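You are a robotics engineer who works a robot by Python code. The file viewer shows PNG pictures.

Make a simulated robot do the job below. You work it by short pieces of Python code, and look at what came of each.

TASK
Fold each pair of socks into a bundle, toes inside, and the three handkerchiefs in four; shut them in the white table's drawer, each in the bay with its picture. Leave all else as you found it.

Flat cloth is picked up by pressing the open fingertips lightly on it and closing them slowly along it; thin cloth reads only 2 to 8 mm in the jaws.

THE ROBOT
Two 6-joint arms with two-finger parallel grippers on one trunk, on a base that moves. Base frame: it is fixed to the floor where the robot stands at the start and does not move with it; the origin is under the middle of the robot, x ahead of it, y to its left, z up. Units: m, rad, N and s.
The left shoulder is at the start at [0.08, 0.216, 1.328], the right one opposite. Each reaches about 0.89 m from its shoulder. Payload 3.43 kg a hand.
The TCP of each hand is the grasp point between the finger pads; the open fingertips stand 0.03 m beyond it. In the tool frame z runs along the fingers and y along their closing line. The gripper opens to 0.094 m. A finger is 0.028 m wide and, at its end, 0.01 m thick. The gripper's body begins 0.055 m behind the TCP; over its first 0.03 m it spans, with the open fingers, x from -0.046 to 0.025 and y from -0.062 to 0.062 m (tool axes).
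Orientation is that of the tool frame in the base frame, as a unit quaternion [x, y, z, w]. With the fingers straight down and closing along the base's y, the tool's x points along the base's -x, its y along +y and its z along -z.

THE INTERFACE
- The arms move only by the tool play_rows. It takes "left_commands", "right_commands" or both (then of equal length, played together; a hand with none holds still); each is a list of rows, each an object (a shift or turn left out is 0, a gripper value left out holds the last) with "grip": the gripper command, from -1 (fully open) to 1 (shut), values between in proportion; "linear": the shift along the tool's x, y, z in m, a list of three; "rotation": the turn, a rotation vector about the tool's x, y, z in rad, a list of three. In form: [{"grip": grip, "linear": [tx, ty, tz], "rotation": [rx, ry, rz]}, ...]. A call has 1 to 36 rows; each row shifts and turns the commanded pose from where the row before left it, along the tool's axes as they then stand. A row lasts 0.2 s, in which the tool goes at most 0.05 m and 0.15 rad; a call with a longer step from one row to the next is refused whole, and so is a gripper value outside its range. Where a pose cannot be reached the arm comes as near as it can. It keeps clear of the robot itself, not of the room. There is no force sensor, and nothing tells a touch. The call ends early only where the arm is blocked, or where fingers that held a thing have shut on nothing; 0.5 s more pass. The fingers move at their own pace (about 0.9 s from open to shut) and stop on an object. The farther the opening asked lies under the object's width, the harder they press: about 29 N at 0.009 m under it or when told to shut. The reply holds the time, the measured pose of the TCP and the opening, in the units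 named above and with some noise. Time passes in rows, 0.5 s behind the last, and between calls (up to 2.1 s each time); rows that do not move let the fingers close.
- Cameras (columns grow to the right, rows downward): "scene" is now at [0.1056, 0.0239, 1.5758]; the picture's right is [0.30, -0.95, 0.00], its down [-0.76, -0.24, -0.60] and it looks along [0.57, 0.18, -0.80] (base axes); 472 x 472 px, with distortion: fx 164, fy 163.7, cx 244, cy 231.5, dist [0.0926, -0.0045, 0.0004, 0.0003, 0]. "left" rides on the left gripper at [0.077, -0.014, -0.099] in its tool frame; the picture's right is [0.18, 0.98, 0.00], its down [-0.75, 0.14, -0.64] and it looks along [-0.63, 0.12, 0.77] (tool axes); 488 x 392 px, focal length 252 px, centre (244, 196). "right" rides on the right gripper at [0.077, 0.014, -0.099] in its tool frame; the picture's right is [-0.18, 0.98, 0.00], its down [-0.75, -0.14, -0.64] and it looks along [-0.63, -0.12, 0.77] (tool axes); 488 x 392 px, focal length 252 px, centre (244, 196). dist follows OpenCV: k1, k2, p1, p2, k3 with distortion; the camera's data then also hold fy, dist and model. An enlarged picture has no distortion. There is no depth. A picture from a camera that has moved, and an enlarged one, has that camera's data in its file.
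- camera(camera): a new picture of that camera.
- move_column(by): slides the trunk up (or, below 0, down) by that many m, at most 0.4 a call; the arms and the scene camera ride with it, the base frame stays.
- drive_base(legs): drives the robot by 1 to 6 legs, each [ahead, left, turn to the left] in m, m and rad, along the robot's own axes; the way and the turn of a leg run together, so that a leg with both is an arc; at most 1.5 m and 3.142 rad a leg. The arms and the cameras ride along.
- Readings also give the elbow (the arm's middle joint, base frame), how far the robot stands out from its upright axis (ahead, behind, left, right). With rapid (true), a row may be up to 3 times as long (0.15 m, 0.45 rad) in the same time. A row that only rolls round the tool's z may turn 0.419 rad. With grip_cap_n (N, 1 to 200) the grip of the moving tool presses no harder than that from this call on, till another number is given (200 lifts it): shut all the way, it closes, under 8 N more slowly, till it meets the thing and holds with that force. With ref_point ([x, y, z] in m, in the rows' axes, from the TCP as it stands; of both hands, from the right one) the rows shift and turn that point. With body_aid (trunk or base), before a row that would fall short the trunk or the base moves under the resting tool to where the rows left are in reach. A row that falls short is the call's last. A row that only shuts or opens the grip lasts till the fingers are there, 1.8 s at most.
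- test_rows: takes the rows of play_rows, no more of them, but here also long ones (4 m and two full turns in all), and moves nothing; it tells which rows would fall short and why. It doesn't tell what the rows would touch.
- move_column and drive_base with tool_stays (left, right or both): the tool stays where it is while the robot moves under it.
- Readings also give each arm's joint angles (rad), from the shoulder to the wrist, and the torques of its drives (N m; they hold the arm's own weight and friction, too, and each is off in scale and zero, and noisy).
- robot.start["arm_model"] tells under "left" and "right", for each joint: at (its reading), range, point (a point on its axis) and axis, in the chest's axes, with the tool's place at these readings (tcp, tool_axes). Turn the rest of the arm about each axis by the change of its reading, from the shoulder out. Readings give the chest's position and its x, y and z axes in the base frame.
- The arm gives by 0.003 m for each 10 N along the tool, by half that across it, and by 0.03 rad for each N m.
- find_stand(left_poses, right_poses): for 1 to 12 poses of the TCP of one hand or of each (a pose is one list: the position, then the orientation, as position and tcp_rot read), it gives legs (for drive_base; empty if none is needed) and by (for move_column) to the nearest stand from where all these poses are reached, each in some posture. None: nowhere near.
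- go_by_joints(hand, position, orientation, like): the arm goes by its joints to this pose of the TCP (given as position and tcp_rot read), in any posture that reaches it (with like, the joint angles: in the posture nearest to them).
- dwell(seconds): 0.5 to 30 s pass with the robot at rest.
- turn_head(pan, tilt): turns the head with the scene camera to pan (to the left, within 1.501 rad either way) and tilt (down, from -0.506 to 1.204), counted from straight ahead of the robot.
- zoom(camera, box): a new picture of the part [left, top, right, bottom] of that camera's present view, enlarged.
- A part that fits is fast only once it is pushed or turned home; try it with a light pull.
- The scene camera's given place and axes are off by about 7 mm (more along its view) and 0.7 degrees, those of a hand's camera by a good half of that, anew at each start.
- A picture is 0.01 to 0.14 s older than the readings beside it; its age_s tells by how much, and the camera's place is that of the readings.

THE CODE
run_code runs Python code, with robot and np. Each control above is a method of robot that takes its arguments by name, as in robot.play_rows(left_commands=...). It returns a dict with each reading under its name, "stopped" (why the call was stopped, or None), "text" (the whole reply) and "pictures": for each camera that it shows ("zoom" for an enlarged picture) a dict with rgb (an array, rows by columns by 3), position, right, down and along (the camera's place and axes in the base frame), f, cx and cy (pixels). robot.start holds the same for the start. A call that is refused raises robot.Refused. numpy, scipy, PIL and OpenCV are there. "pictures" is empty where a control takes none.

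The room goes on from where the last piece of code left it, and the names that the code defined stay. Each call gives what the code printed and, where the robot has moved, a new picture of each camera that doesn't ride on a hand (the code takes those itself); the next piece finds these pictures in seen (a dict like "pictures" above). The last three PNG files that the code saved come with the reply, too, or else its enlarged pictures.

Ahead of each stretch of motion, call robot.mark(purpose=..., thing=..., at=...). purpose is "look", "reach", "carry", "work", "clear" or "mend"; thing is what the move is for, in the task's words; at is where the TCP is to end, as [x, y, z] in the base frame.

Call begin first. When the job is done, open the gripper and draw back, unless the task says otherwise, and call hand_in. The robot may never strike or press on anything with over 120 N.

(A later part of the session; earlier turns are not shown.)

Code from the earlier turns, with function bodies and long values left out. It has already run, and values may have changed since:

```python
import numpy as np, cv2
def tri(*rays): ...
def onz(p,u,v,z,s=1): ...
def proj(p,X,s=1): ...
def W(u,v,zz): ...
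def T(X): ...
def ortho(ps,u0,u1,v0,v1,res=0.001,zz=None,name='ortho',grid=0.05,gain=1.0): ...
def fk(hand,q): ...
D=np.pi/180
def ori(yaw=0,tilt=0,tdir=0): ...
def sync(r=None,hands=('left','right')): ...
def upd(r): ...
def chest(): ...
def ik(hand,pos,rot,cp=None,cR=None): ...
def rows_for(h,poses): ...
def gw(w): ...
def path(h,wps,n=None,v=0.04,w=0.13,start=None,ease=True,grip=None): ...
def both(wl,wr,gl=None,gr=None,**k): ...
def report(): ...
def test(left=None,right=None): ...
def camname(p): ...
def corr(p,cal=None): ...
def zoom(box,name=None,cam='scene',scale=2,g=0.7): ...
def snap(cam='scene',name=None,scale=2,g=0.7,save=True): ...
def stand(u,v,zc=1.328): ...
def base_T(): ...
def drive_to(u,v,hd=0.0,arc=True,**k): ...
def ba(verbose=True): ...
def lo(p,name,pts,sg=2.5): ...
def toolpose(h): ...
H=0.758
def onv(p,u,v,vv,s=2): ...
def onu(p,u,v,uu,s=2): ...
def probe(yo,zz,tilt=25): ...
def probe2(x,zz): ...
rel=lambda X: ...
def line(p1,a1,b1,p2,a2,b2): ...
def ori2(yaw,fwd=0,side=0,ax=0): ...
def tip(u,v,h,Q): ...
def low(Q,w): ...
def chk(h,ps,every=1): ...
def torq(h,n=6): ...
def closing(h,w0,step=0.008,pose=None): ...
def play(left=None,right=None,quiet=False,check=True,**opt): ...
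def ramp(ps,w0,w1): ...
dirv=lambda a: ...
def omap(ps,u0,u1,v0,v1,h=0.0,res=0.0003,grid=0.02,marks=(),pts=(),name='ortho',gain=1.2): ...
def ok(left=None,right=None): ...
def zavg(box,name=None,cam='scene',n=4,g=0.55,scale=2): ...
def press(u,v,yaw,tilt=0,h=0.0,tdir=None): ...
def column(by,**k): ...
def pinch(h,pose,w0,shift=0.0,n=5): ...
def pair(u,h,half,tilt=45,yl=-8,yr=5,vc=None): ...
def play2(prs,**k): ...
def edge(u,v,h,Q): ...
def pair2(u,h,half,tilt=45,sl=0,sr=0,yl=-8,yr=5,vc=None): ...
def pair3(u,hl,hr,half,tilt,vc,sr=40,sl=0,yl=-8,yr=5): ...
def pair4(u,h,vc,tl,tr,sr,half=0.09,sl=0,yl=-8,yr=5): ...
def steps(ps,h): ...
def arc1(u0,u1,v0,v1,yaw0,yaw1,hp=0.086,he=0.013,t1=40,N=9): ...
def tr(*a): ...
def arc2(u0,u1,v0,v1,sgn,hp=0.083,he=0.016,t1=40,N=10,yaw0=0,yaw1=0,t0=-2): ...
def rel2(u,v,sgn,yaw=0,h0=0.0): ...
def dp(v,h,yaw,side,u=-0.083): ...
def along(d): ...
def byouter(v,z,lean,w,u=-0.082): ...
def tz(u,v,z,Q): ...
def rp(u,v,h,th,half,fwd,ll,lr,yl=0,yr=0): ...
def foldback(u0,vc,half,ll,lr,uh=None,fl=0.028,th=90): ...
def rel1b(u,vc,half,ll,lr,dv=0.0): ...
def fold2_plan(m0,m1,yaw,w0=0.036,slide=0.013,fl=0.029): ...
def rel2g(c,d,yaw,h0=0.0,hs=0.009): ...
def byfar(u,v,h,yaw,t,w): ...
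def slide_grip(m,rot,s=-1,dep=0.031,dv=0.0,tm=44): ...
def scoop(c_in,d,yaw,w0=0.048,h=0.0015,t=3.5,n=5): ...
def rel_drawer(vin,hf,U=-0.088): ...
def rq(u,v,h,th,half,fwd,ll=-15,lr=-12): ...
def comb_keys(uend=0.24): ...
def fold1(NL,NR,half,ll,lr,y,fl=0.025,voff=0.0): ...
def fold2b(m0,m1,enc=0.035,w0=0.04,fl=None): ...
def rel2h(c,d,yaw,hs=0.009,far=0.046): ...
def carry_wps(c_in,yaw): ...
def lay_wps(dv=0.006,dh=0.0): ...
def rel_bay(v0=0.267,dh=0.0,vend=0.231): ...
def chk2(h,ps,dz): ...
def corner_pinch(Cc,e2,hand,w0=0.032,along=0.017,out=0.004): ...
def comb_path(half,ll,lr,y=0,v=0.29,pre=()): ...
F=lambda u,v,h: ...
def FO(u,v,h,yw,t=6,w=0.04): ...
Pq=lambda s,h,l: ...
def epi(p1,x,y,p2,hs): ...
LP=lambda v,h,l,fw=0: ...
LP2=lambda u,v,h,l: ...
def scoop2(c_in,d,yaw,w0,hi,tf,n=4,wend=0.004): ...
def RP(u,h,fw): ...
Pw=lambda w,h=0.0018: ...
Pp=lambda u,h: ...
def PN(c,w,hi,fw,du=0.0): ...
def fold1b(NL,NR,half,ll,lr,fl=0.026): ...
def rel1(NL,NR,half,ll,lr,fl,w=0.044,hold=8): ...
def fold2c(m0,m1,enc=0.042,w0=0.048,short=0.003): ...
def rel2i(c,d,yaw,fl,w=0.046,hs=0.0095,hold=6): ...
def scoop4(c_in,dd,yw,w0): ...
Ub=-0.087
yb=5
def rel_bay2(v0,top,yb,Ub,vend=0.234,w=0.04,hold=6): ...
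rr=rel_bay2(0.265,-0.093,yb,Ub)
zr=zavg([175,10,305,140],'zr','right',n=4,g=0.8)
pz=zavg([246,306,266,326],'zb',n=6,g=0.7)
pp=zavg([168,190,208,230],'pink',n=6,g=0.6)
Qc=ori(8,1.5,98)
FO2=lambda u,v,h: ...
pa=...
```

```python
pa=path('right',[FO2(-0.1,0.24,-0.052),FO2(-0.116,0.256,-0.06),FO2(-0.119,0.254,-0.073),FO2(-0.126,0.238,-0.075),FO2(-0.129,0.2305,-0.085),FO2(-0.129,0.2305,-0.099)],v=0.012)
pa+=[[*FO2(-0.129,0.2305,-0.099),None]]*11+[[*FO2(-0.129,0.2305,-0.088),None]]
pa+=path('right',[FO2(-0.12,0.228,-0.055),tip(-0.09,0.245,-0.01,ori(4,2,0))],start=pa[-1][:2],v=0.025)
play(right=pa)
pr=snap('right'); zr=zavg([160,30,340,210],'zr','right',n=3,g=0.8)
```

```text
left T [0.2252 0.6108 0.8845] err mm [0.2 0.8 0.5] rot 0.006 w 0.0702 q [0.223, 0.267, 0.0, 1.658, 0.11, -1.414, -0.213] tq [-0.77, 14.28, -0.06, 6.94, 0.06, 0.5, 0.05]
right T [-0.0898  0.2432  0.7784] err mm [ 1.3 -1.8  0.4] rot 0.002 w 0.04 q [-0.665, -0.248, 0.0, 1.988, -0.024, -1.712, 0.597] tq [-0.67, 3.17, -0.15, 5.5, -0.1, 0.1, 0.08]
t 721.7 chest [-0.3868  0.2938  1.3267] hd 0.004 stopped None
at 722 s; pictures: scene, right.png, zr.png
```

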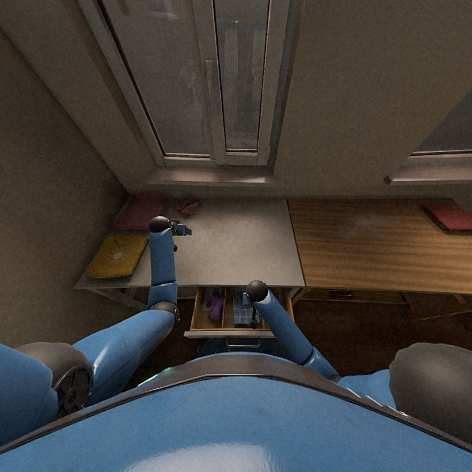

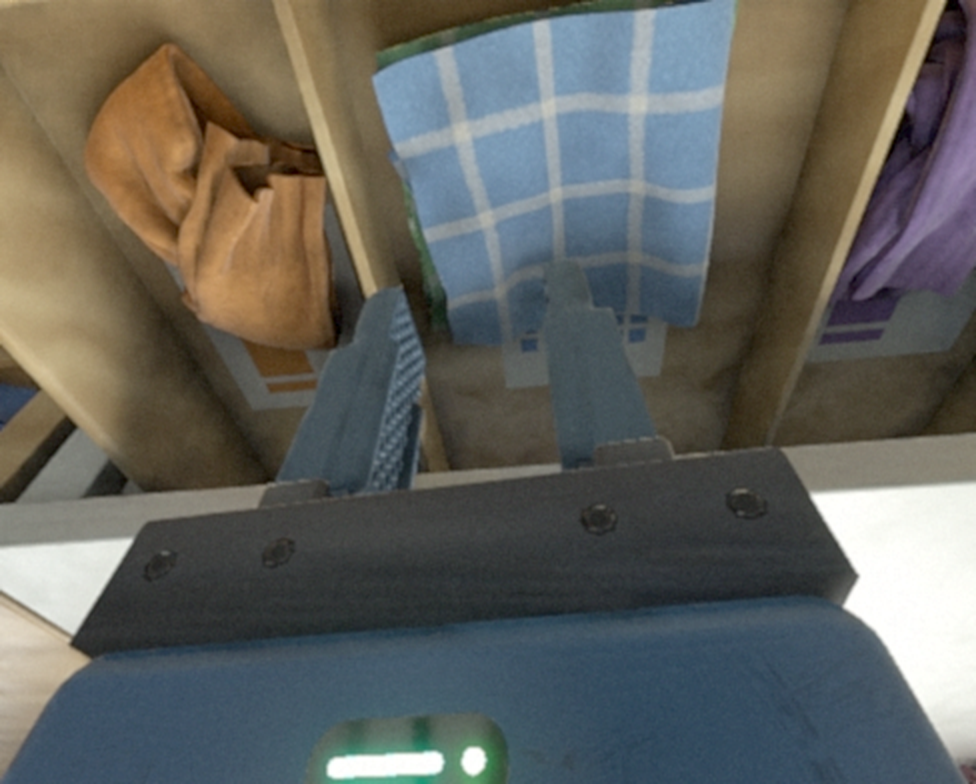

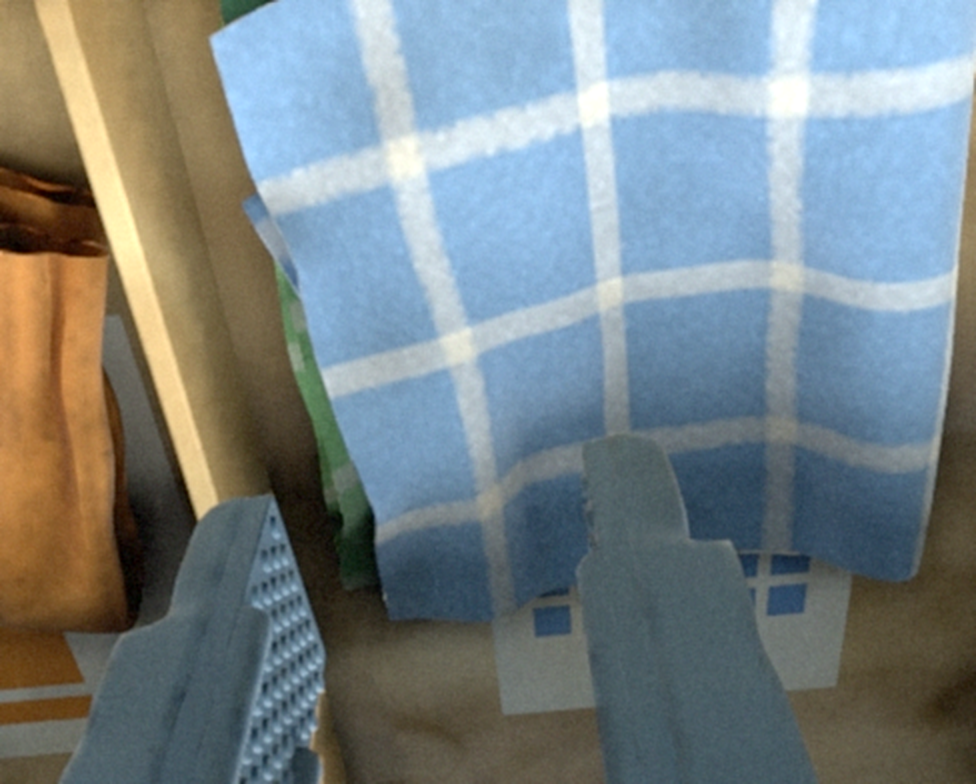

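```python
Lh=tip(0.41,0.675,0.075,ori(10,45,10)); Rh=tip(0.29,0.12,0.07,ori(80,20,0))
robot.mark(purpose='reach',thing='pink handkerchief',at=list(press(0.465,0.685,10,45,0.005)[0]))
wr=[tip(-0.035,0.225,0.055,ori(16,10,0)),tip(0.13,0.17,0.075,ori(50,17,0)),Rh]
pl_,pr_=both([Lh],wr,gr=gw(0.032),v=0.045)
play(pl_,pr_)
column(-0.18,tool_stays='both')
pl=snap('left'); zl=zavg([110,10,330,186],'zl','left',n=4,g=0.7); pg=zavg([222,268,272,326],'bay',n=3)
```

```text
left T [0.389  0.6722 0.8549] err mm [-0.1  0.9  0.7] rot 0.004 w 0.0702 q [0.239, 0.689, 0.0, 0.777, 0.08, -0.684, -0.112] tq [-0.71, 21.32, -0.07, 7.44, 0.0, 0.69, 0.03]
right T [0.2808 0.119  0.8581] err mm [ 1.1 -1.   1.9] rot 0.003 w 0.032 q [-0.073, 0.478, 0.0, 1.3, -0.024, -1.428, -1.321] tq [0.43, 14.65, -0.4, 6.1, -0.15, 0.63, 0.06]
t 724.6 chest [-0.3867  0.2938  1.3267] hd 0.004 stopped None
left T [0.3894 0.6723 0.8561] err mm [0.3 0.9 1.9] rot 0.002 w 0.0702 q [0.239, 0.723, 0.0, 1.279, 0.054, -1.22, -0.066] tq [-0.77, 21.25, -0.09, 6.85, 0.04, 0.84, 0.04]
right T [0.2815 0.1192 0.8588] err mm [ 1.7 -0.8  2.6] rot 0.003 w 0.032 q [-0.073, 0.644, 0.0, 1.602, -0.028, -1.894, -1.33] tq [-0.08, 15.43, -0.2, 4.83, -0.06, 0.63, 0.02]
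t 727.6 chest [-0.3867  0.2938  1.1496] hd 0.004 stopped None
at 728 s; pictures: scene, left.png, zl.png, bay.png
```

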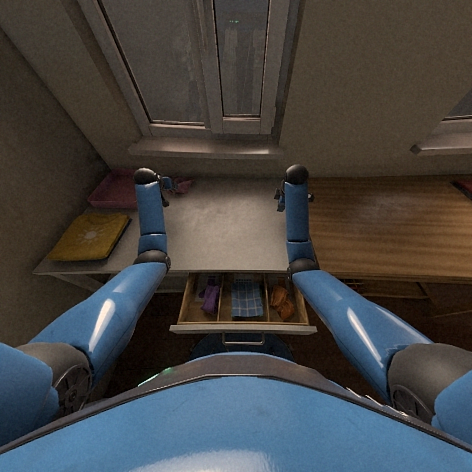

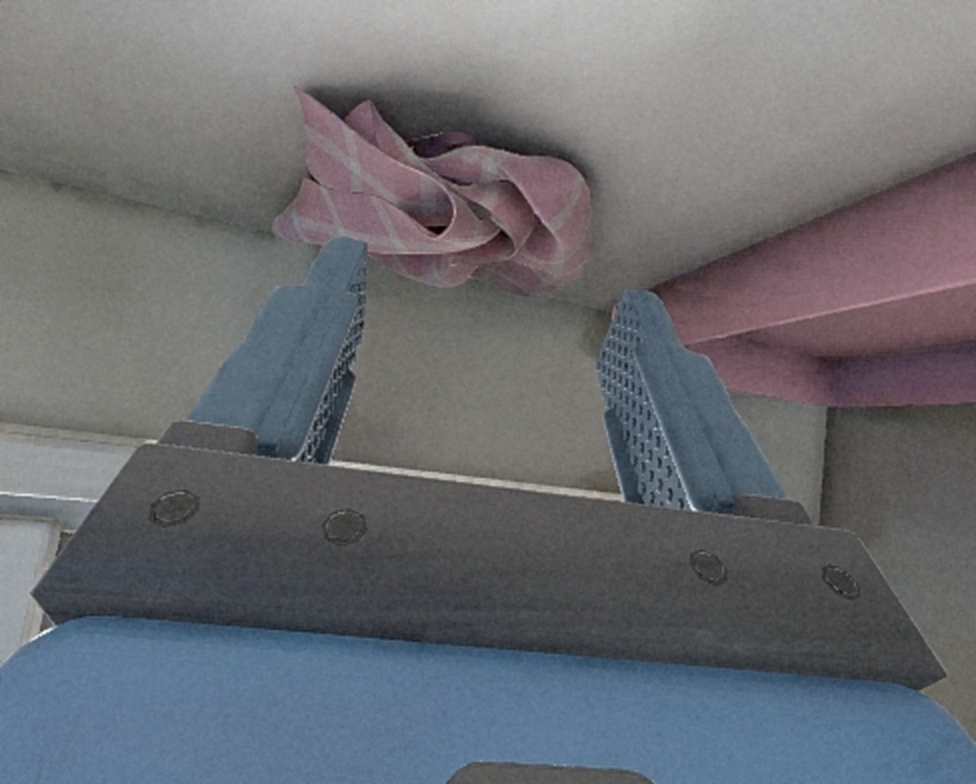

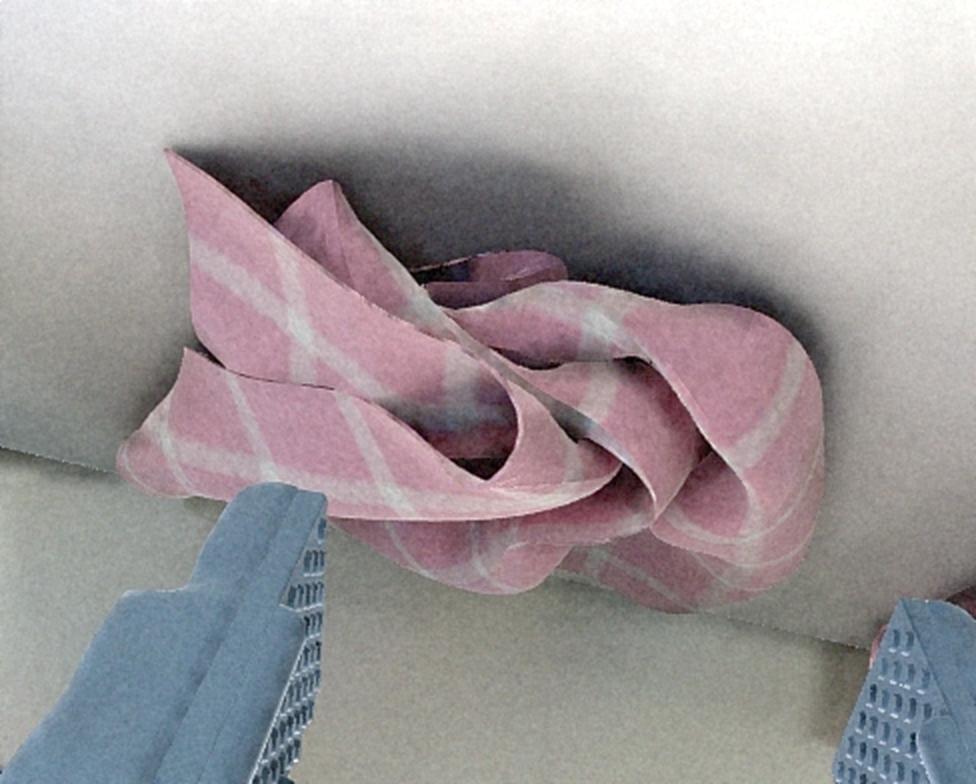

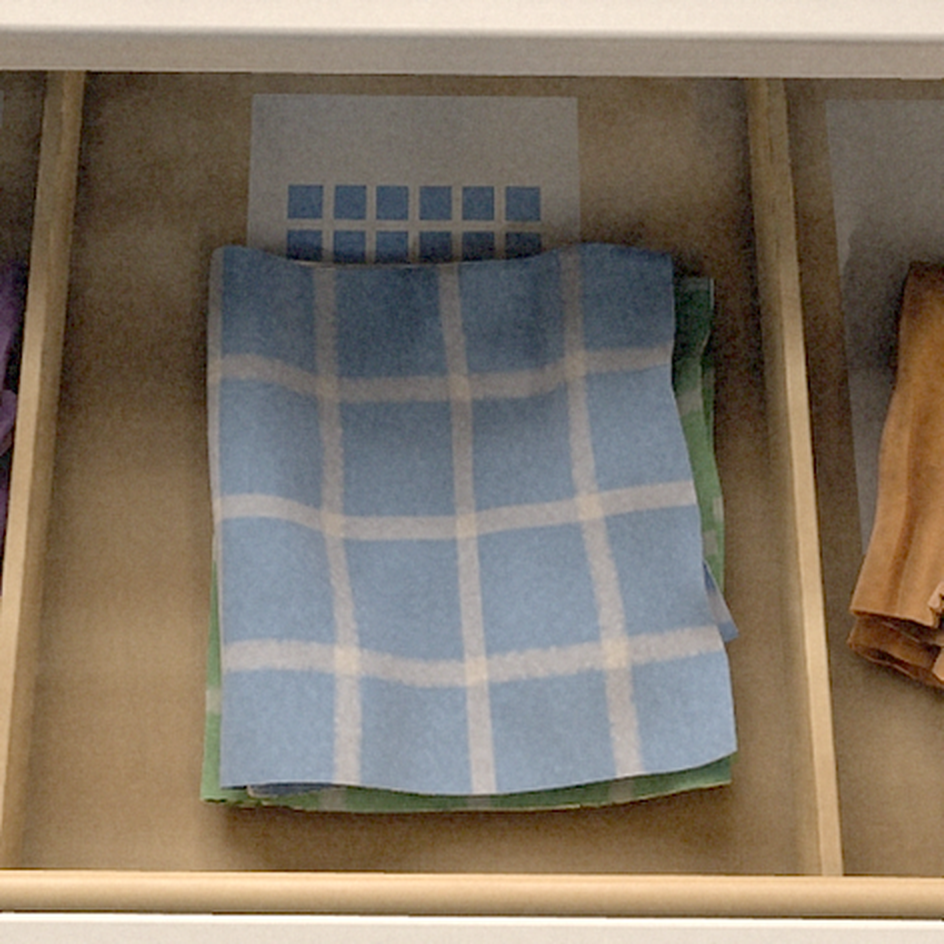

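```python
for nm,a,b in (('A',(166,151),(636,588)),('D',(330,181),(540,603)),('top',(575,468),(345,488)),('topedge',(487,480),(392,503)),('lf',(748,460),(240,540)),('lf2',(752,530),(200,465)),('near',(598,328),(362,588)),('B',(118,455),(768,255)),('ridge',(655,520),(277,470))):
    print(nm,tr((zl,*a),(pp,*b)))
def PG(u,v,yw,t,h=0.005): return press(u,v,yw,t,h,yw)
wp=[PG(0.464,0.683,10,45),PG(0.39,0.62,28,40),PG(0.27,0.47,36,32),PG(0.205,0.365,28,27),PG(0.168,0.32,18,25)]
chk('left',wp)
```

```text
A (array([0.455, 0.607, 0.759]), 0.001)
D (array([0.448, 0.632, 0.76 ]), 0.0009)
top (array([0.462, 0.681, 0.789]), 0.0008)
topedge (array([0.446, 0.662, 0.801]), 0.0019)
lf (array([0.443, 0.705, 0.788]), 0.0012)
lf2 (array([0.47 , 0.721, 0.789]), 0.0005)
near (array([0.438, 0.675, 0.776]), 0.0014)
B (array([0.58 , 0.589, 0.765]), 0.0004)
ridge (array([0.463, 0.698, 0.794]), 0.0005)
0 [0.453 0.681 0.794] [ 0.23  0.95  0.64  0.06 -0.81 -0.08] 0.669 el [0.   0.58 0.97]
1 [0.382 0.616 0.795] [ 0.07  0.7   1.17 -0.28 -1.22  0.42] 0.608 el [-0.05  0.53  0.9 ]
2 [0.267 0.468 0.796] [-0.22  0.49  1.59 -0.41 -1.68  0.71] 0.529 el [-0.11  0.47  0.85]
3 [0.204 0.364 0.796] [-0.42  0.43  1.73 -0.38 -1.83  0.75] 0.499 el [-0.14  0.44  0.83]
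4 [0.168 0.32  0.796] [-0.51  0.38  1.81 -0.33 -1.87  0.67] 0.479 el [-0.16  0.43  0.83]
at 728 s; pictures: none, as the robot has not moved
```

```python
G=PG(0.463,0.685,10,45)
pa=path('left',[tip(0.456,0.683,0.064,ori(10,45,10)),tip(0.472,0.686,0.038,ori(10,45,10)),G],v=0.025)
play(left=pa+[[*G,gw(0.05)],[*G,gw(0.03)],[*G,None],[*G,None]])
robot.mark(purpose='carry',thing='pink handkerchief',at=list(wp[-1][0]))
play(left=path('left',wp[1:],v=0.03))
pl=snap('left'); ps=zavg([195,185,285,265],'work')
```

```text
left T [0.4512 0.6843 0.7955] err mm [-0.6  1.3  1.4] rot 0.005 w 0.0308 q [0.232, 0.948, 0.0, 0.653, 0.056, -0.819, -0.079] tq [-0.84, 24.02, -0.12, 6.44, 0.05, 0.63, 0.04]
right T [0.2813 0.1192 0.8581] err mm [ 1.5 -0.8  1.9] rot 0.003 w 0.032 q [-0.073, 0.642, 0.0, 1.602, -0.028, -1.892, -1.33] tq [-0.09, 16.01, -0.14, 5.04, -0.1, 0.53, 0.04]
t 736.1 chest [-0.3869  0.2937  1.1496] hd 0.004 stopped None
left T [0.1685 0.3195 0.7965] err mm [ 0.5 -0.5  0.4] rot 0.007 w 0.03 q [-0.508, 0.382, 0.0, 1.81, -0.33, -1.866, 0.677] tq [-0.64, 13.7, -0.06, 5.49, -0.08, 0.06, 0.05]
right T [0.2813 0.1191 0.8581] err mm [ 1.6 -0.9  1.9] rot 0.003 w 0.032 q [-0.073, 0.642, 0.0, 1.6, -0.028, -1.892, -1.33] tq [-0.04, 16.02, -0.32, 5.08, -0.08, 0.58, 0.02]
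t 740.0 chest [-0.3868  0.2937  1.1496] hd 0.004 stopped None
at 740 s; pictures: scene, left.png, work.png
```

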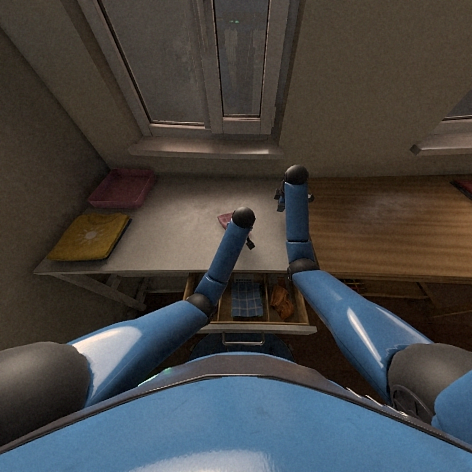

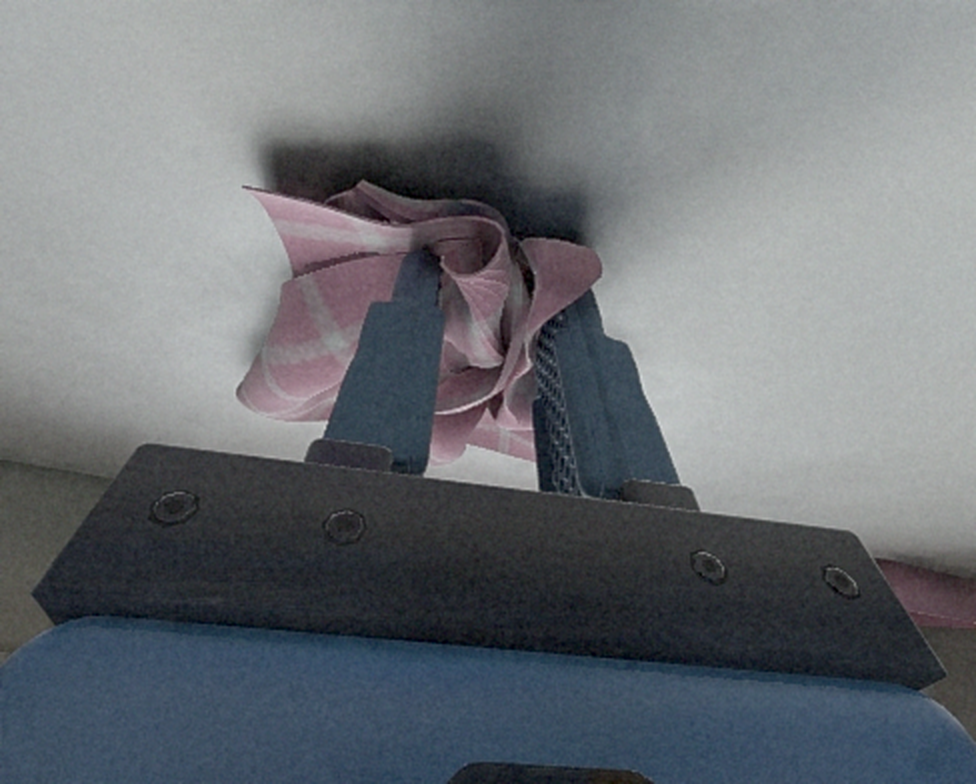

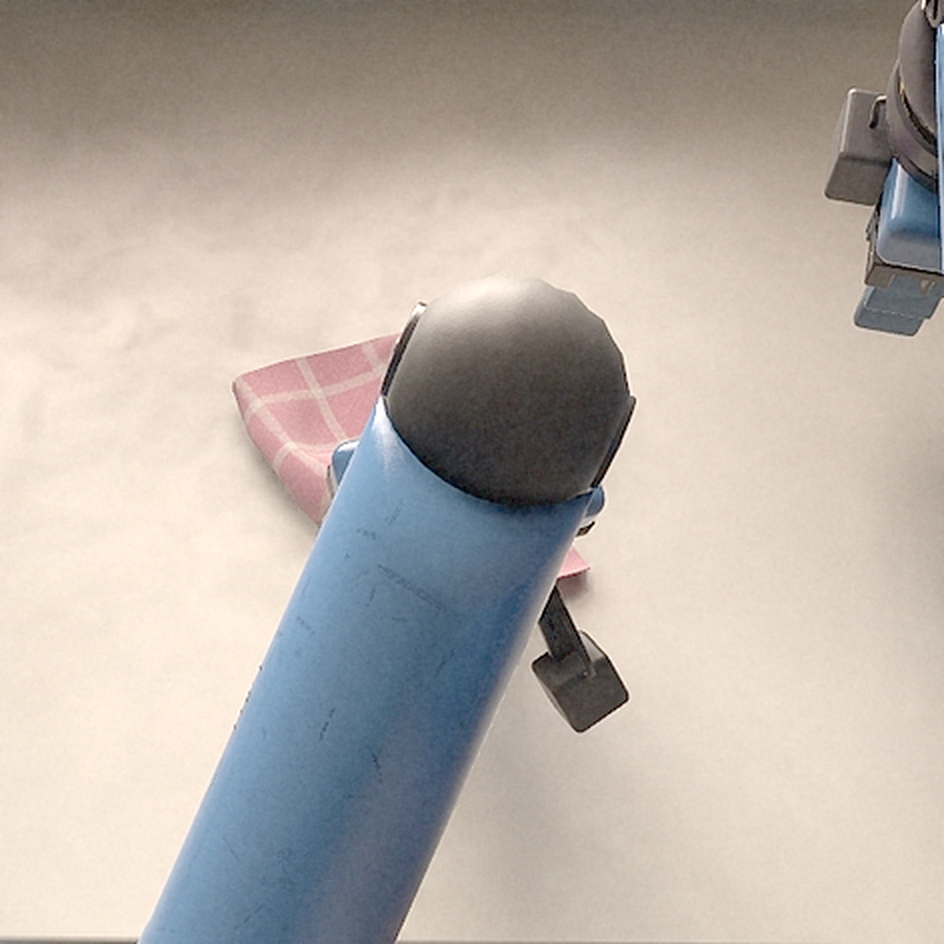

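```python
Lh=tip(0.28,0.455,0.07,ori(100,18,0))
robot.mark(purpose='reach',thing='pink handkerchief',at=list(Lh[0]))
up=[[*PG(0.168,0.32,18,25,0.009),gw(0.05)],[*PG(0.168,0.32,18,27,0.018),None],[*PG(0.169,0.32,18,29,0.035),None],[*PG(0.175,0.323,18,31,0.06),None]]
pa=path('left',[tip(0.225,0.37,0.085,ori(50,28,8)),Lh],start=up[-1][:2],v=0.04,w=0.145)
pa[3][2]=gw(0.032)
play(left=up+pa)
pl=snap('left'); ps=zavg([208,195,268,255],'work',n=6,g=0.7); f=omap([ps],0.11,0.36,0.2,0.48,0.004)
```

```text
left T [0.2711 0.4556 0.8561] err mm [ 0.3  0.6 -0.4] rot 0.007 w 0.032 q [-0.11, 0.644, 0.0, 1.6, -0.04, -1.934, 1.84] tq [-0.97, 19.07, -0.07, 6.25, -0.14, 0.39, 0.03]
right T [0.2815 0.1192 0.8579] err mm [ 1.7 -0.8  1.7] rot 0.003 w 0.032 q [-0.073, 0.642, 0.0, 1.602, -0.028, -1.892, -1.33] tq [0.1, 16.3, -0.23, 4.79, -0.06, 0.56, 0.03]
t 743.5 chest [-0.3867  0.2938  1.1496] hd 0.004 stopped None
at 744 s; pictures: scene, left.png, work.png, ortho.png
```

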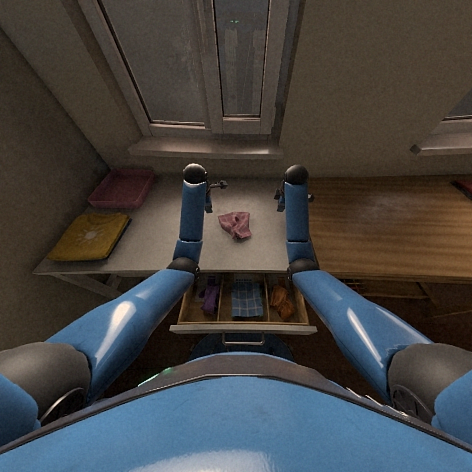

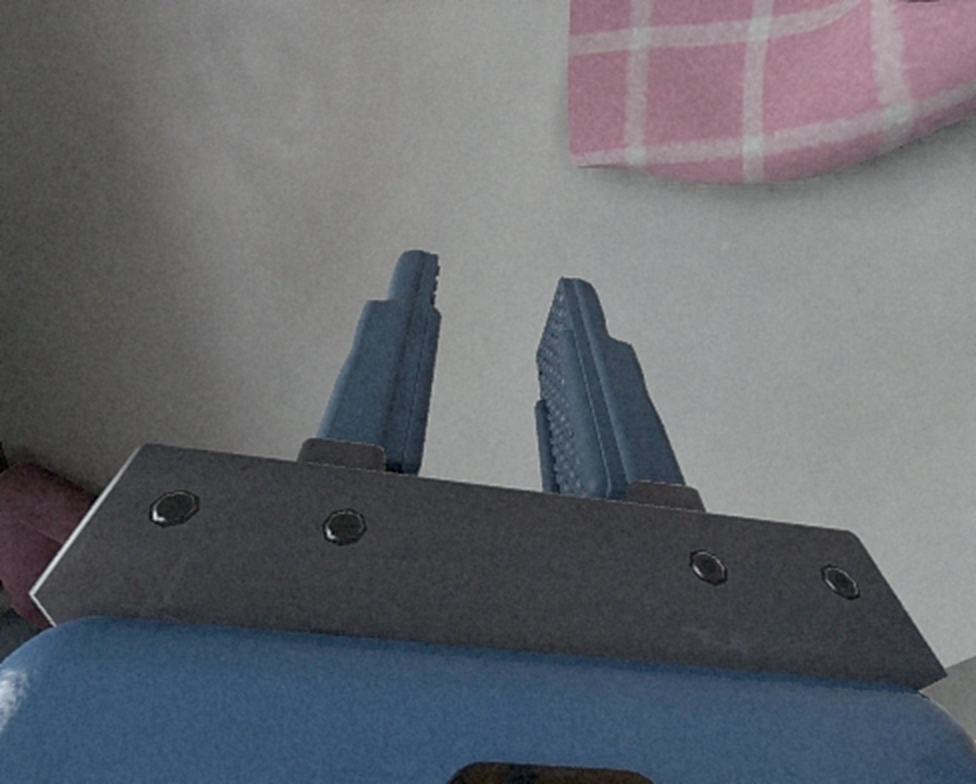

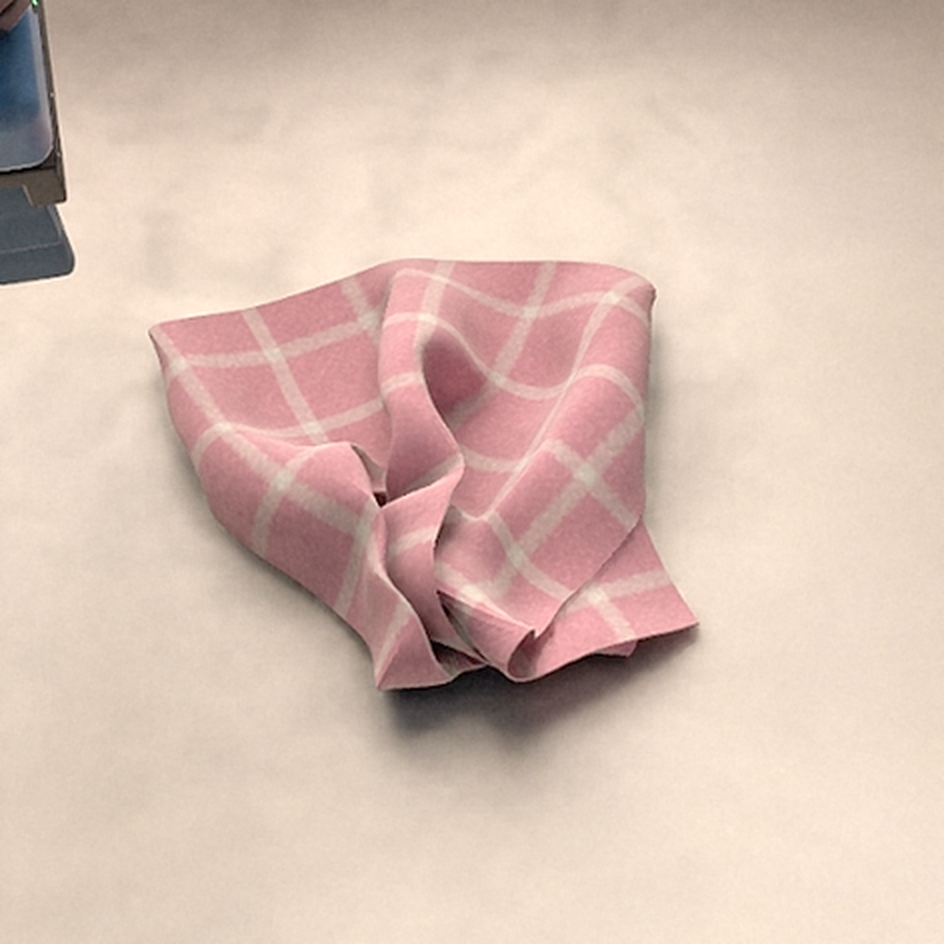

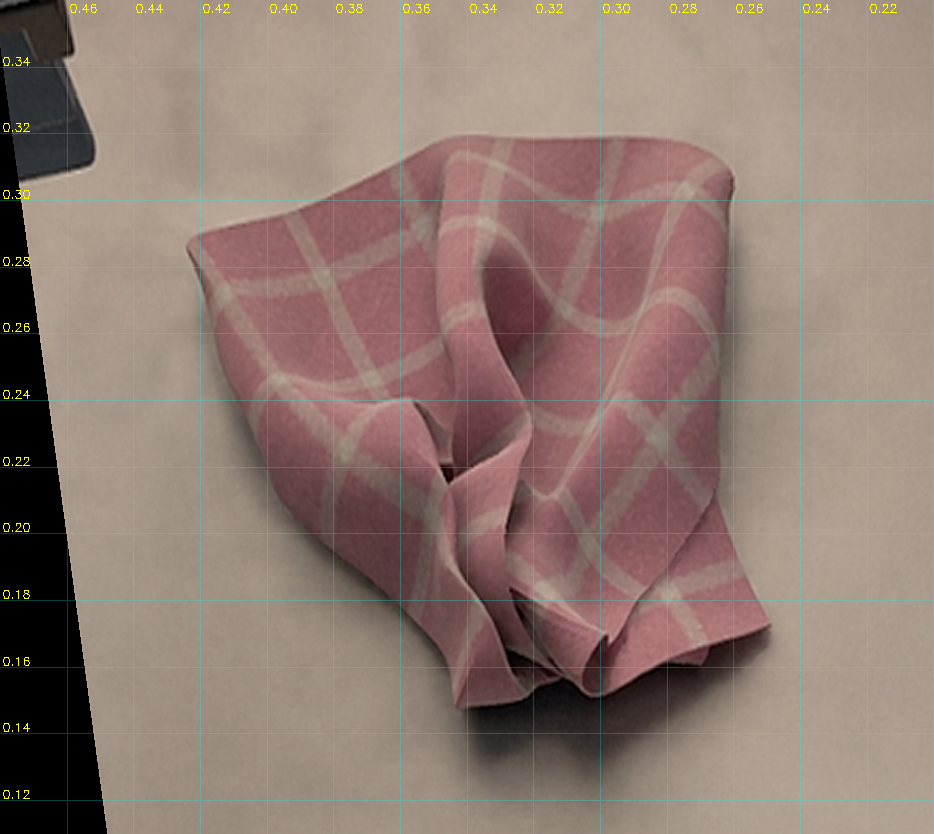

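```python
s2=tr((pl,569,45),(ps,250,313)); s1=tr((pl,571,160),(ps,150,331)); print(s1,s2,tr((pl,640,38),(ps,274,355)))
e0=np.array(s2[0][:2]); th=109; el=np.array([np.cos(th*D),np.sin(th*D)]); nin=np.array([-el[1],el[0]])
c=e0-0.004*el+(0.013+0.004)*nin; print(c)
PL=tip(*c,0.0005,ori(th,0,0))
robot.mark(purpose='reach',thing='pink handkerchief',at=list(PL[0]))
pa=path('left',[tip(c[0],c[1]+0.014,0.032,ori(th-3,7,0)),tip(*c,0.008,ori(th,1,0)),PL],v=0.025,grip=gw(0.027))
print(ok(left=pa))
play(left=pa+pinch('left',PL,0.027,0,2))
E=tip(0.285,0.475,0.03,ori(100,8,0))
robot.mark(purpose='work',thing='pink handkerchief',at=list(E[0]))
play(left=path('left',[tip(c[0]+0.002,c[1]+0.008,0.026,ori(107,6,0)),E],v=0.02))
pl=snap('left'); ps=zavg([195,190,265,255],'work',n=4,g=0.7)
```

```text
(array([0.282, 0.423, 0.766]), 0.0002) (array([0.3  , 0.394, 0.756]), 0.001) (array([0.28 , 0.384, 0.758]), 0.0008)
[0.2852 0.3847]
(True, 'every row is in reach')
left T [0.2858 0.3848 0.7911] err mm [0.5 0.1 2.6] rot 0.006 w 0.0 q [-0.213, 0.834, 0.0, 1.051, -0.003, -1.881, 2.115] tq [-1.2, 19.82, -0.08, 4.93, -0.06, 0.12, 0.1]
right T [0.2806 0.1191 0.8582] err mm [ 0.9 -0.9  2. ] rot 0.003 w 0.032 q [-0.073, 0.642, 0.0, 1.602, -0.028, -1.892, -1.33] tq [-0.22, 16.0, 0.01, 4.79, -0.09, 0.55, 0.03]
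t 746.5 chest [-0.3876  0.2936  1.1496] hd 0.004 stopped None
left T [0.281  0.476  0.8181] err mm [0.2 1.  0.4] rot 0.004 w 0.0 q [-0.065, 0.714, 0.0, 1.363, -0.01, -1.936, 1.806] tq [-0.87, 20.37, -0.03, 6.21, 0.01, 0.17, 0.1]
right T [0.2812 0.119  0.8577] err mm [ 1.5 -1.   1.5] rot 0.003 w 0.032 q [-0.073, 0.642, 0.0, 1.602, -0.028, -1.892, -1.33] tq [-0.31, 15.93, -0.17, 4.91, -0.13, 0.54, 0.01]
t 748.4 chest [-0.3868  0.2936  1.1496] hd 0.004 stopped None
at 748 s; pictures: scene, left.png, work.png
```

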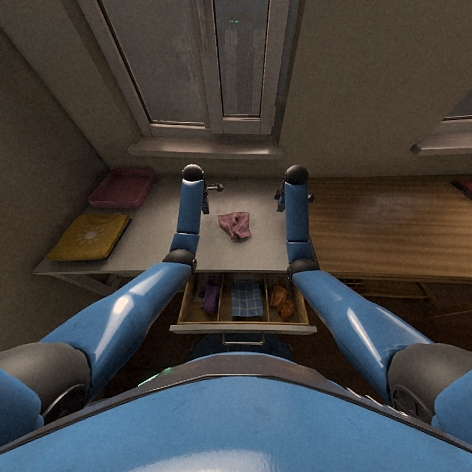

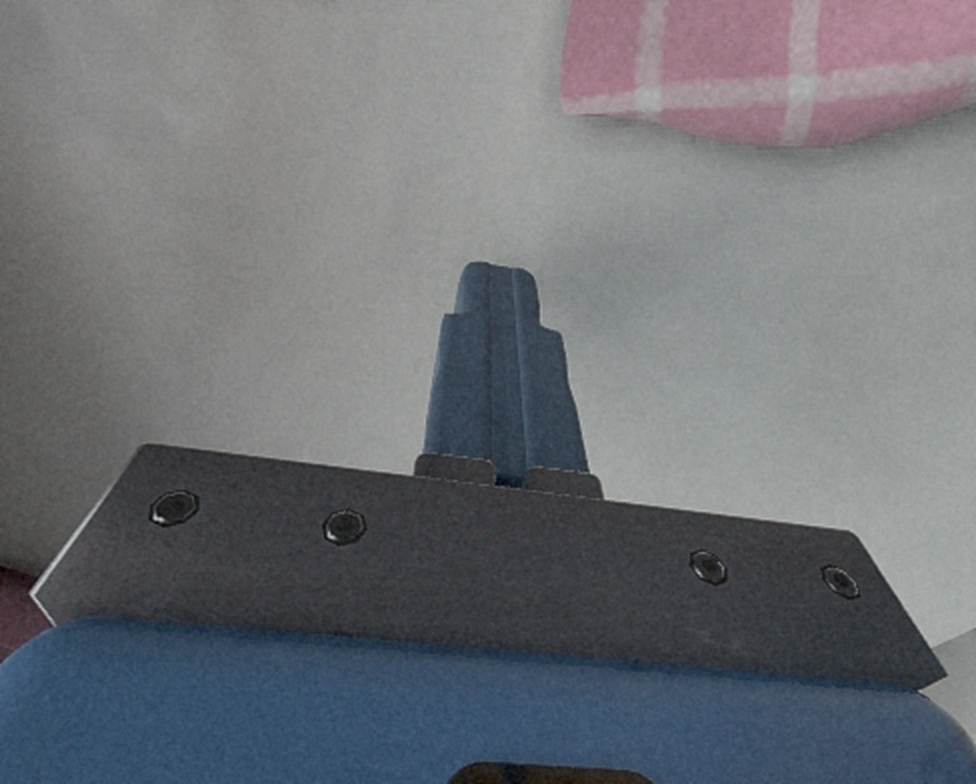

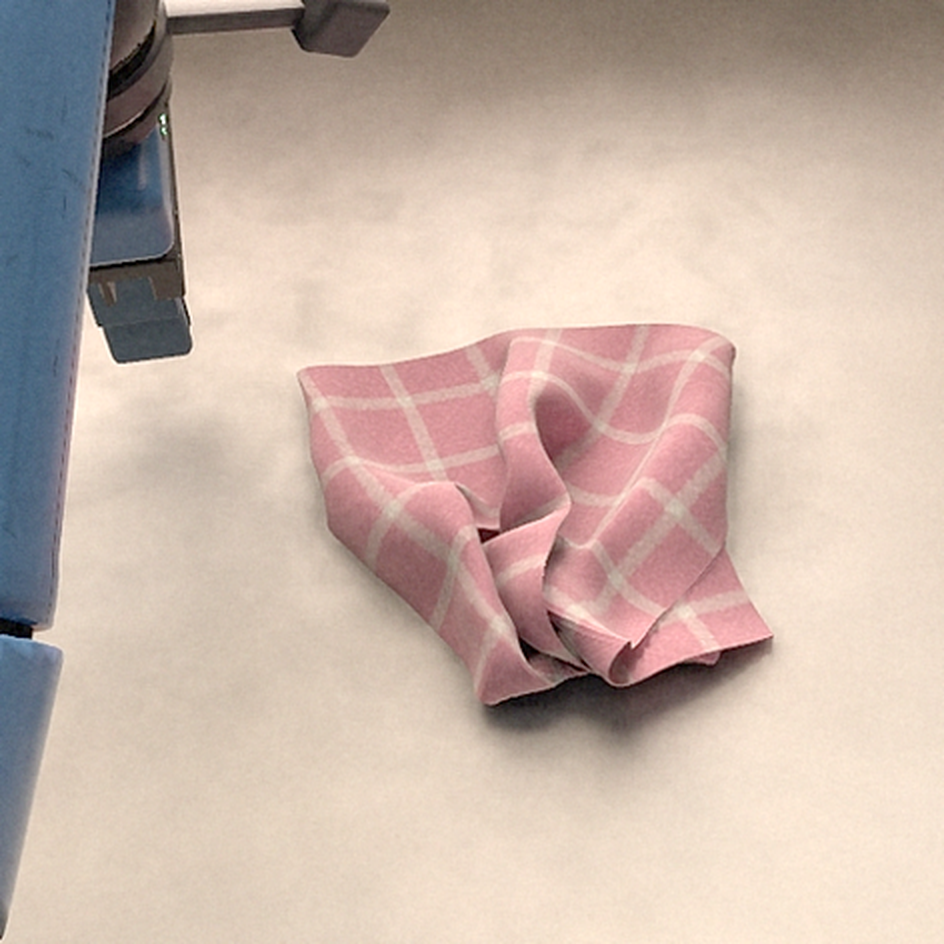

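```python
e0=T(onz(ps,385,365,H+0.003,2))[:2]; ea=T(onz(ps,330,366,H+0.005,2))[:2]; eb=T(onz(ps,440,354,H+0.004,2))[:2]
th=np.degrees(np.arctan2(*(ea-eb)[::-1])); el=np.array([np.cos(th*D),np.sin(th*D)]); nin=np.array([-el[1],el[0]])
c=e0-0.005*el+(0.019-0.004)*nin; print(e0,th,c)
PL=tip(*c,0.0003,ori(th,0,0))
robot.mark(purpose='mend',thing='pink handkerchief',at=list(PL[0]))
pa=path('left',[tip(c[0],c[1]+0.03,0.032,ori(th,6,0)),tip(*c,0.018,ori(th,3,0)),tip(*c,0.007,ori(th,0,0))],v=0.025,grip=gw(0.038))
play(left=pa)
pl=snap('left'); f=omap([pl],0.23,0.35,0.33,0.45,0.003,marks=[(PL,0.038)])
```

```text
[0.2972 0.3929] 100.5404329008942 [0.2834 0.3853]
left T [0.2842 0.3854 0.7951] err mm [0.8 0.1 0.1] rot 0.006 w 0.038 q [-0.213, 0.829, 0.0, 1.073, -0.005, -1.901, 1.965] tq [-0.93, 21.83, -0.09, 6.66, -0.02, -0.09, 0.01]
right T [0.2813 0.1193 0.8577] err mm [ 1.6 -0.7  1.5] rot 0.003 w 0.032 q [-0.073, 0.642, 0.0, 1.602, -0.028, -1.892, -1.33] tq [-0.14, 16.18, -0.08, 4.82, -0.03, 0.51, 0.0]
t 750.1 chest [-0.3867  0.2939  1.1496] hd 0.004 stopped None
at 750 s; pictures: scene, left.png, ortho.png
```

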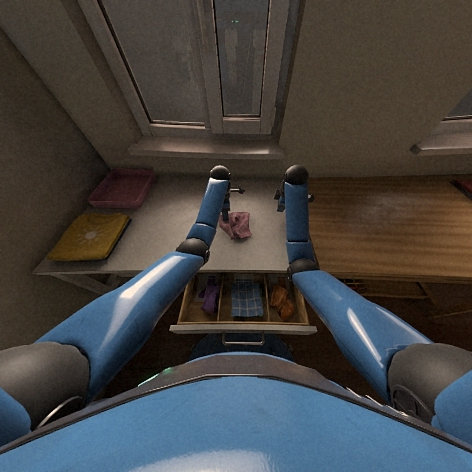

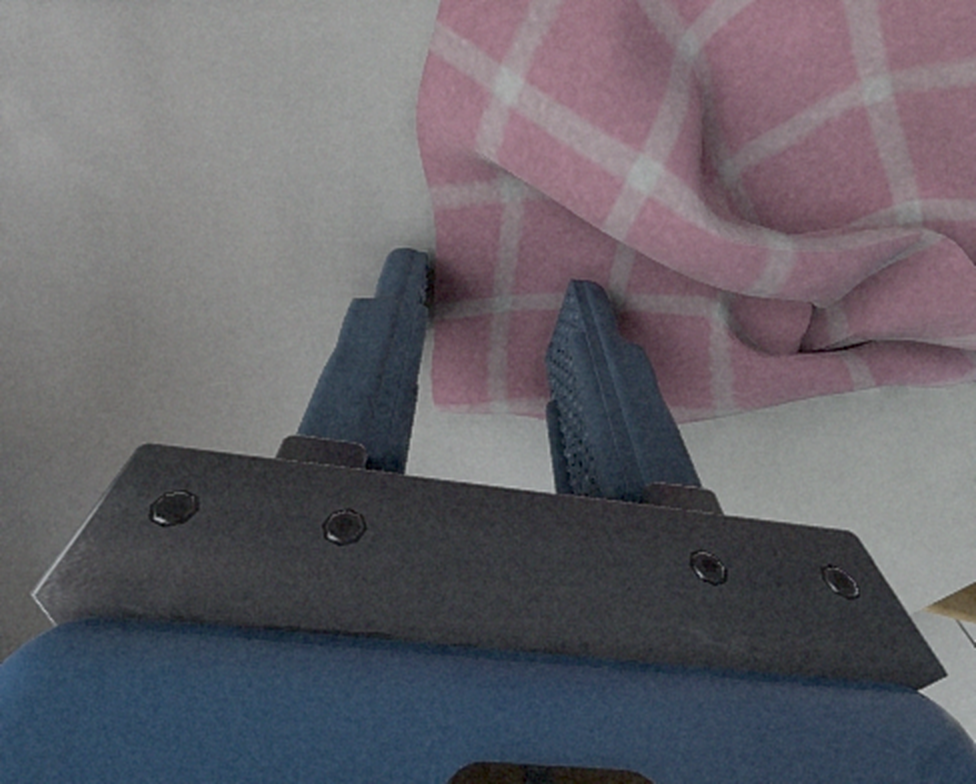

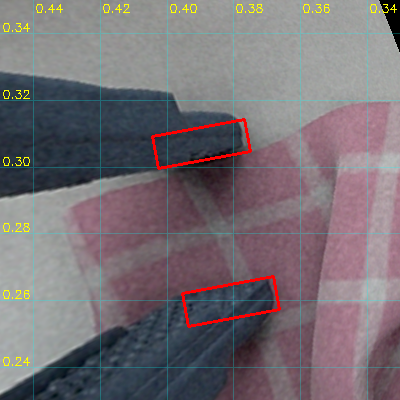

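```python
import inspect
print(PL, c, th)
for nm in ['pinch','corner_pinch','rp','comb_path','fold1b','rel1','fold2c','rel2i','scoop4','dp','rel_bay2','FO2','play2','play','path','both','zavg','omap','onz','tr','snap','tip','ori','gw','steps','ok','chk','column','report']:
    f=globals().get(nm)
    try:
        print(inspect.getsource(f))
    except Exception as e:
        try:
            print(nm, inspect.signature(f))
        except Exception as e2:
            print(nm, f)
report()
```

```text
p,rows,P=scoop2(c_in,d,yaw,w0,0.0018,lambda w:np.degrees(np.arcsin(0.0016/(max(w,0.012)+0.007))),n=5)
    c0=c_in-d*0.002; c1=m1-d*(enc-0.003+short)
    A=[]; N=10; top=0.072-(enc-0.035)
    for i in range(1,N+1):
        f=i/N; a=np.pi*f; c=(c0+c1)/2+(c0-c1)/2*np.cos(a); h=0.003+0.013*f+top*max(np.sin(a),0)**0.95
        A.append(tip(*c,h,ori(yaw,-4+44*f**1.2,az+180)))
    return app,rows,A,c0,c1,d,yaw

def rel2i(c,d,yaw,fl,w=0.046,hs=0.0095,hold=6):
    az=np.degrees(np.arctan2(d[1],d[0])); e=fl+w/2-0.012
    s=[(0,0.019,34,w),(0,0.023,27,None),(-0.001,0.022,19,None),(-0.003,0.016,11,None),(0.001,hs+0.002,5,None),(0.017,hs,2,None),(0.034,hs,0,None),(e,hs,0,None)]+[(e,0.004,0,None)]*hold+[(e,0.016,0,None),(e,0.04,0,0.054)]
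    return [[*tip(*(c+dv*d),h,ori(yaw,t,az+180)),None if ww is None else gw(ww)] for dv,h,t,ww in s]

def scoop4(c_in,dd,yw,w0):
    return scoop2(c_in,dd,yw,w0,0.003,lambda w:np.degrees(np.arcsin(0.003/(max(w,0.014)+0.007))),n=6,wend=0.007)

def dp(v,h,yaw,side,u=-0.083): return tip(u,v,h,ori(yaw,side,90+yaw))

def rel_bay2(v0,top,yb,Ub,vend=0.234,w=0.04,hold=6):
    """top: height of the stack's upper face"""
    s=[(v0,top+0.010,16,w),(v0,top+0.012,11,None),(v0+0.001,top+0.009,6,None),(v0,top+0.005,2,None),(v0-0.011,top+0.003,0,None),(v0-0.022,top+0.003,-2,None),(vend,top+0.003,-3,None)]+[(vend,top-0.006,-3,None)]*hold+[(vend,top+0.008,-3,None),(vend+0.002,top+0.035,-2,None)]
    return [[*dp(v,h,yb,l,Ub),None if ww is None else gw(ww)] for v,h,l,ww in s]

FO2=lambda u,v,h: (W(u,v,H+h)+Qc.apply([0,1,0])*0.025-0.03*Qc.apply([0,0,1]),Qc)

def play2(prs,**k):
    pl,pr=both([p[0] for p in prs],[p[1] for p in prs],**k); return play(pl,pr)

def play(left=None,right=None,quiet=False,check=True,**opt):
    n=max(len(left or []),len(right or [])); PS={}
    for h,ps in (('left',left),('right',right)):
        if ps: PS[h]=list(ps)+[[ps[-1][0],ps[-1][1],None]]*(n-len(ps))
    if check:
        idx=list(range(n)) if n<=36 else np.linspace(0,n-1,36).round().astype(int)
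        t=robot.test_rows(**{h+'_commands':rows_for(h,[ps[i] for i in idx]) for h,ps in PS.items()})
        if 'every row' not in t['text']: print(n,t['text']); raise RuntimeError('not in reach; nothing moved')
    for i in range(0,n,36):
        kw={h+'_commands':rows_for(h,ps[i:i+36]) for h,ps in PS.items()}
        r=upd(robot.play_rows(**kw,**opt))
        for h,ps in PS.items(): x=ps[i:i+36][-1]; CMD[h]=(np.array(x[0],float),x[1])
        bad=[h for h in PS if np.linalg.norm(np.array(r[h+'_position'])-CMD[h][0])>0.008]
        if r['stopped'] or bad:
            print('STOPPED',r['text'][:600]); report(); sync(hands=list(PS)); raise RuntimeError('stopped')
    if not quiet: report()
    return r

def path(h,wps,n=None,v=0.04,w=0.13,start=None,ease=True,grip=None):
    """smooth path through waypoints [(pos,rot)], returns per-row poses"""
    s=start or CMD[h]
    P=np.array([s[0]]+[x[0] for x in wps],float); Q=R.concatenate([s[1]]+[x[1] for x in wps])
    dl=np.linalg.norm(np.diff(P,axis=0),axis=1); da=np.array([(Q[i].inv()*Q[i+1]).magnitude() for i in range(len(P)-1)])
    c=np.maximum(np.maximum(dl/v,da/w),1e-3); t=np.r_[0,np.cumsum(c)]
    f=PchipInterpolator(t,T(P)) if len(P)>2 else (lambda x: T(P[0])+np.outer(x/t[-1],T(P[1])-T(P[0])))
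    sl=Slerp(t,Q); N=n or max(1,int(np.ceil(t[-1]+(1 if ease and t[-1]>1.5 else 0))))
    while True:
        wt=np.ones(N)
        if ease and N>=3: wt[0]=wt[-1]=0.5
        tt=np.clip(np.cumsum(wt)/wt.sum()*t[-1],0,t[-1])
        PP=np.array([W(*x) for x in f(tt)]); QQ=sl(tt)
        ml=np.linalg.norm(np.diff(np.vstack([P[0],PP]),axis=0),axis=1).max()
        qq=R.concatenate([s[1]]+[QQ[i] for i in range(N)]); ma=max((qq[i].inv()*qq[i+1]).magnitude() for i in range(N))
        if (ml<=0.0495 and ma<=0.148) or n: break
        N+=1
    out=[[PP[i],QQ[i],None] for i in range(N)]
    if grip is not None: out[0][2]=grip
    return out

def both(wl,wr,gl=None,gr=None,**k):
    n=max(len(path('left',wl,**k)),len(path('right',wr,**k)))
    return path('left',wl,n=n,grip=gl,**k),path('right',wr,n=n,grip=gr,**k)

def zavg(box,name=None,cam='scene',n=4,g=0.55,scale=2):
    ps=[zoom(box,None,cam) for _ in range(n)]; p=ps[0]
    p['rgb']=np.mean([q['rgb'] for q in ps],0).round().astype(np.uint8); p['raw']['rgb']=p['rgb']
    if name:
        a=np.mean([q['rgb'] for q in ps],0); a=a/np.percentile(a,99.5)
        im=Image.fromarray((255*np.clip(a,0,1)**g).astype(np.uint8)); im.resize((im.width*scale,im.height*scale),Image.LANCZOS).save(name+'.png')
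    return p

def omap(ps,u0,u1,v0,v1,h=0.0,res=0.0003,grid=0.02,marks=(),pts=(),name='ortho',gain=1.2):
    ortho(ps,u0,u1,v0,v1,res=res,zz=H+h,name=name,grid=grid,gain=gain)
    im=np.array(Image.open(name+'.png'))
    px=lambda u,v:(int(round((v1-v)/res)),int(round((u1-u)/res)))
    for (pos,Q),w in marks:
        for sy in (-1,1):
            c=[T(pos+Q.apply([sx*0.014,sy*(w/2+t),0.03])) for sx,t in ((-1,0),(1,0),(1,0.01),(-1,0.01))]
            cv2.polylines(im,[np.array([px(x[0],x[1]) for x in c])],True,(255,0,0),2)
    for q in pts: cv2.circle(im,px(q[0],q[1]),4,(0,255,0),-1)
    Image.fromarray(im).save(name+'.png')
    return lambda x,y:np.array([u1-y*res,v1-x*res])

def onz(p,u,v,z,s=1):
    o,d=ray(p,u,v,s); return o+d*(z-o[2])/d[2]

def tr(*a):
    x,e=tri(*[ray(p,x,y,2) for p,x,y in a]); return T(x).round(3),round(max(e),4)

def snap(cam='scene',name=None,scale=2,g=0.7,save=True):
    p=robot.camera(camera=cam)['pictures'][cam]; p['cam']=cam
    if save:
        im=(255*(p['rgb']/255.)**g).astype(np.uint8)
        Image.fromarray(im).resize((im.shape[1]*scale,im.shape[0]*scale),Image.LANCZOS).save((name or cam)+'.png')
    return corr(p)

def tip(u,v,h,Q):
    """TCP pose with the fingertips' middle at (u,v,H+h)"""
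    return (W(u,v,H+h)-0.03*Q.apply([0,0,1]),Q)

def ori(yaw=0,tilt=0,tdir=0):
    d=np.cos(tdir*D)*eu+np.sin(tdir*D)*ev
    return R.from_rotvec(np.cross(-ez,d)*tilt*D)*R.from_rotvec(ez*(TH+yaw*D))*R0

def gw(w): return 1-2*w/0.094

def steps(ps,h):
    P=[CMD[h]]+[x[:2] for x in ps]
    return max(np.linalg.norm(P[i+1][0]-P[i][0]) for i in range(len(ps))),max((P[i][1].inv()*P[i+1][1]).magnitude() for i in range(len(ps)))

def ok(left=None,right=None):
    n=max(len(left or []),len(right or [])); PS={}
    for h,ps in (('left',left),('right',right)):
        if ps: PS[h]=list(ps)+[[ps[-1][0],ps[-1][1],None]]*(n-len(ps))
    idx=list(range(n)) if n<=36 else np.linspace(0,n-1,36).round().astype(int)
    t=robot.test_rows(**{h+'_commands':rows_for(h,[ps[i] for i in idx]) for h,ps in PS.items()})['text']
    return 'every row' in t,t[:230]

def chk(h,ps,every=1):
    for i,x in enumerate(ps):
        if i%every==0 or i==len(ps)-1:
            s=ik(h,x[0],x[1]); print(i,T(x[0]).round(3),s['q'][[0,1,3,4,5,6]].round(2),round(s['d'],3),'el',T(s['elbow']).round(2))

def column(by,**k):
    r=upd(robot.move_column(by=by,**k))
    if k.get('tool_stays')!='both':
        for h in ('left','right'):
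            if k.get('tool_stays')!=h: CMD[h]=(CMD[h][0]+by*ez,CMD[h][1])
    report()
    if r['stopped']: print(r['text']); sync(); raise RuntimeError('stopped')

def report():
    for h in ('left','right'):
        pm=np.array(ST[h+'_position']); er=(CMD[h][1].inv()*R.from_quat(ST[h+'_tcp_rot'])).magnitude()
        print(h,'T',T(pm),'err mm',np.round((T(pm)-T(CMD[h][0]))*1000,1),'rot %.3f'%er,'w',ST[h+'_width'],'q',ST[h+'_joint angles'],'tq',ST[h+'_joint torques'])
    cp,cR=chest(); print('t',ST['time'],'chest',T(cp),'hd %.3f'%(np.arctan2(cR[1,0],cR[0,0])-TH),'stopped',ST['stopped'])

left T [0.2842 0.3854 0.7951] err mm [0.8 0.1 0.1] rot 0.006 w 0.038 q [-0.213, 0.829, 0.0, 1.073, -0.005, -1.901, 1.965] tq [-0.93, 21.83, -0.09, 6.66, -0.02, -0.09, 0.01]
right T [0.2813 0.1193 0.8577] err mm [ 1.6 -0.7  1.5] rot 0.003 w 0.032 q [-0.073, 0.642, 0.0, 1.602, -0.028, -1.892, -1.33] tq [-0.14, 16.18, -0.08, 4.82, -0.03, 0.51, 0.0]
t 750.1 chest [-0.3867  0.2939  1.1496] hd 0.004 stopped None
at 750 s; pictures: none, as the robot has not moved
```

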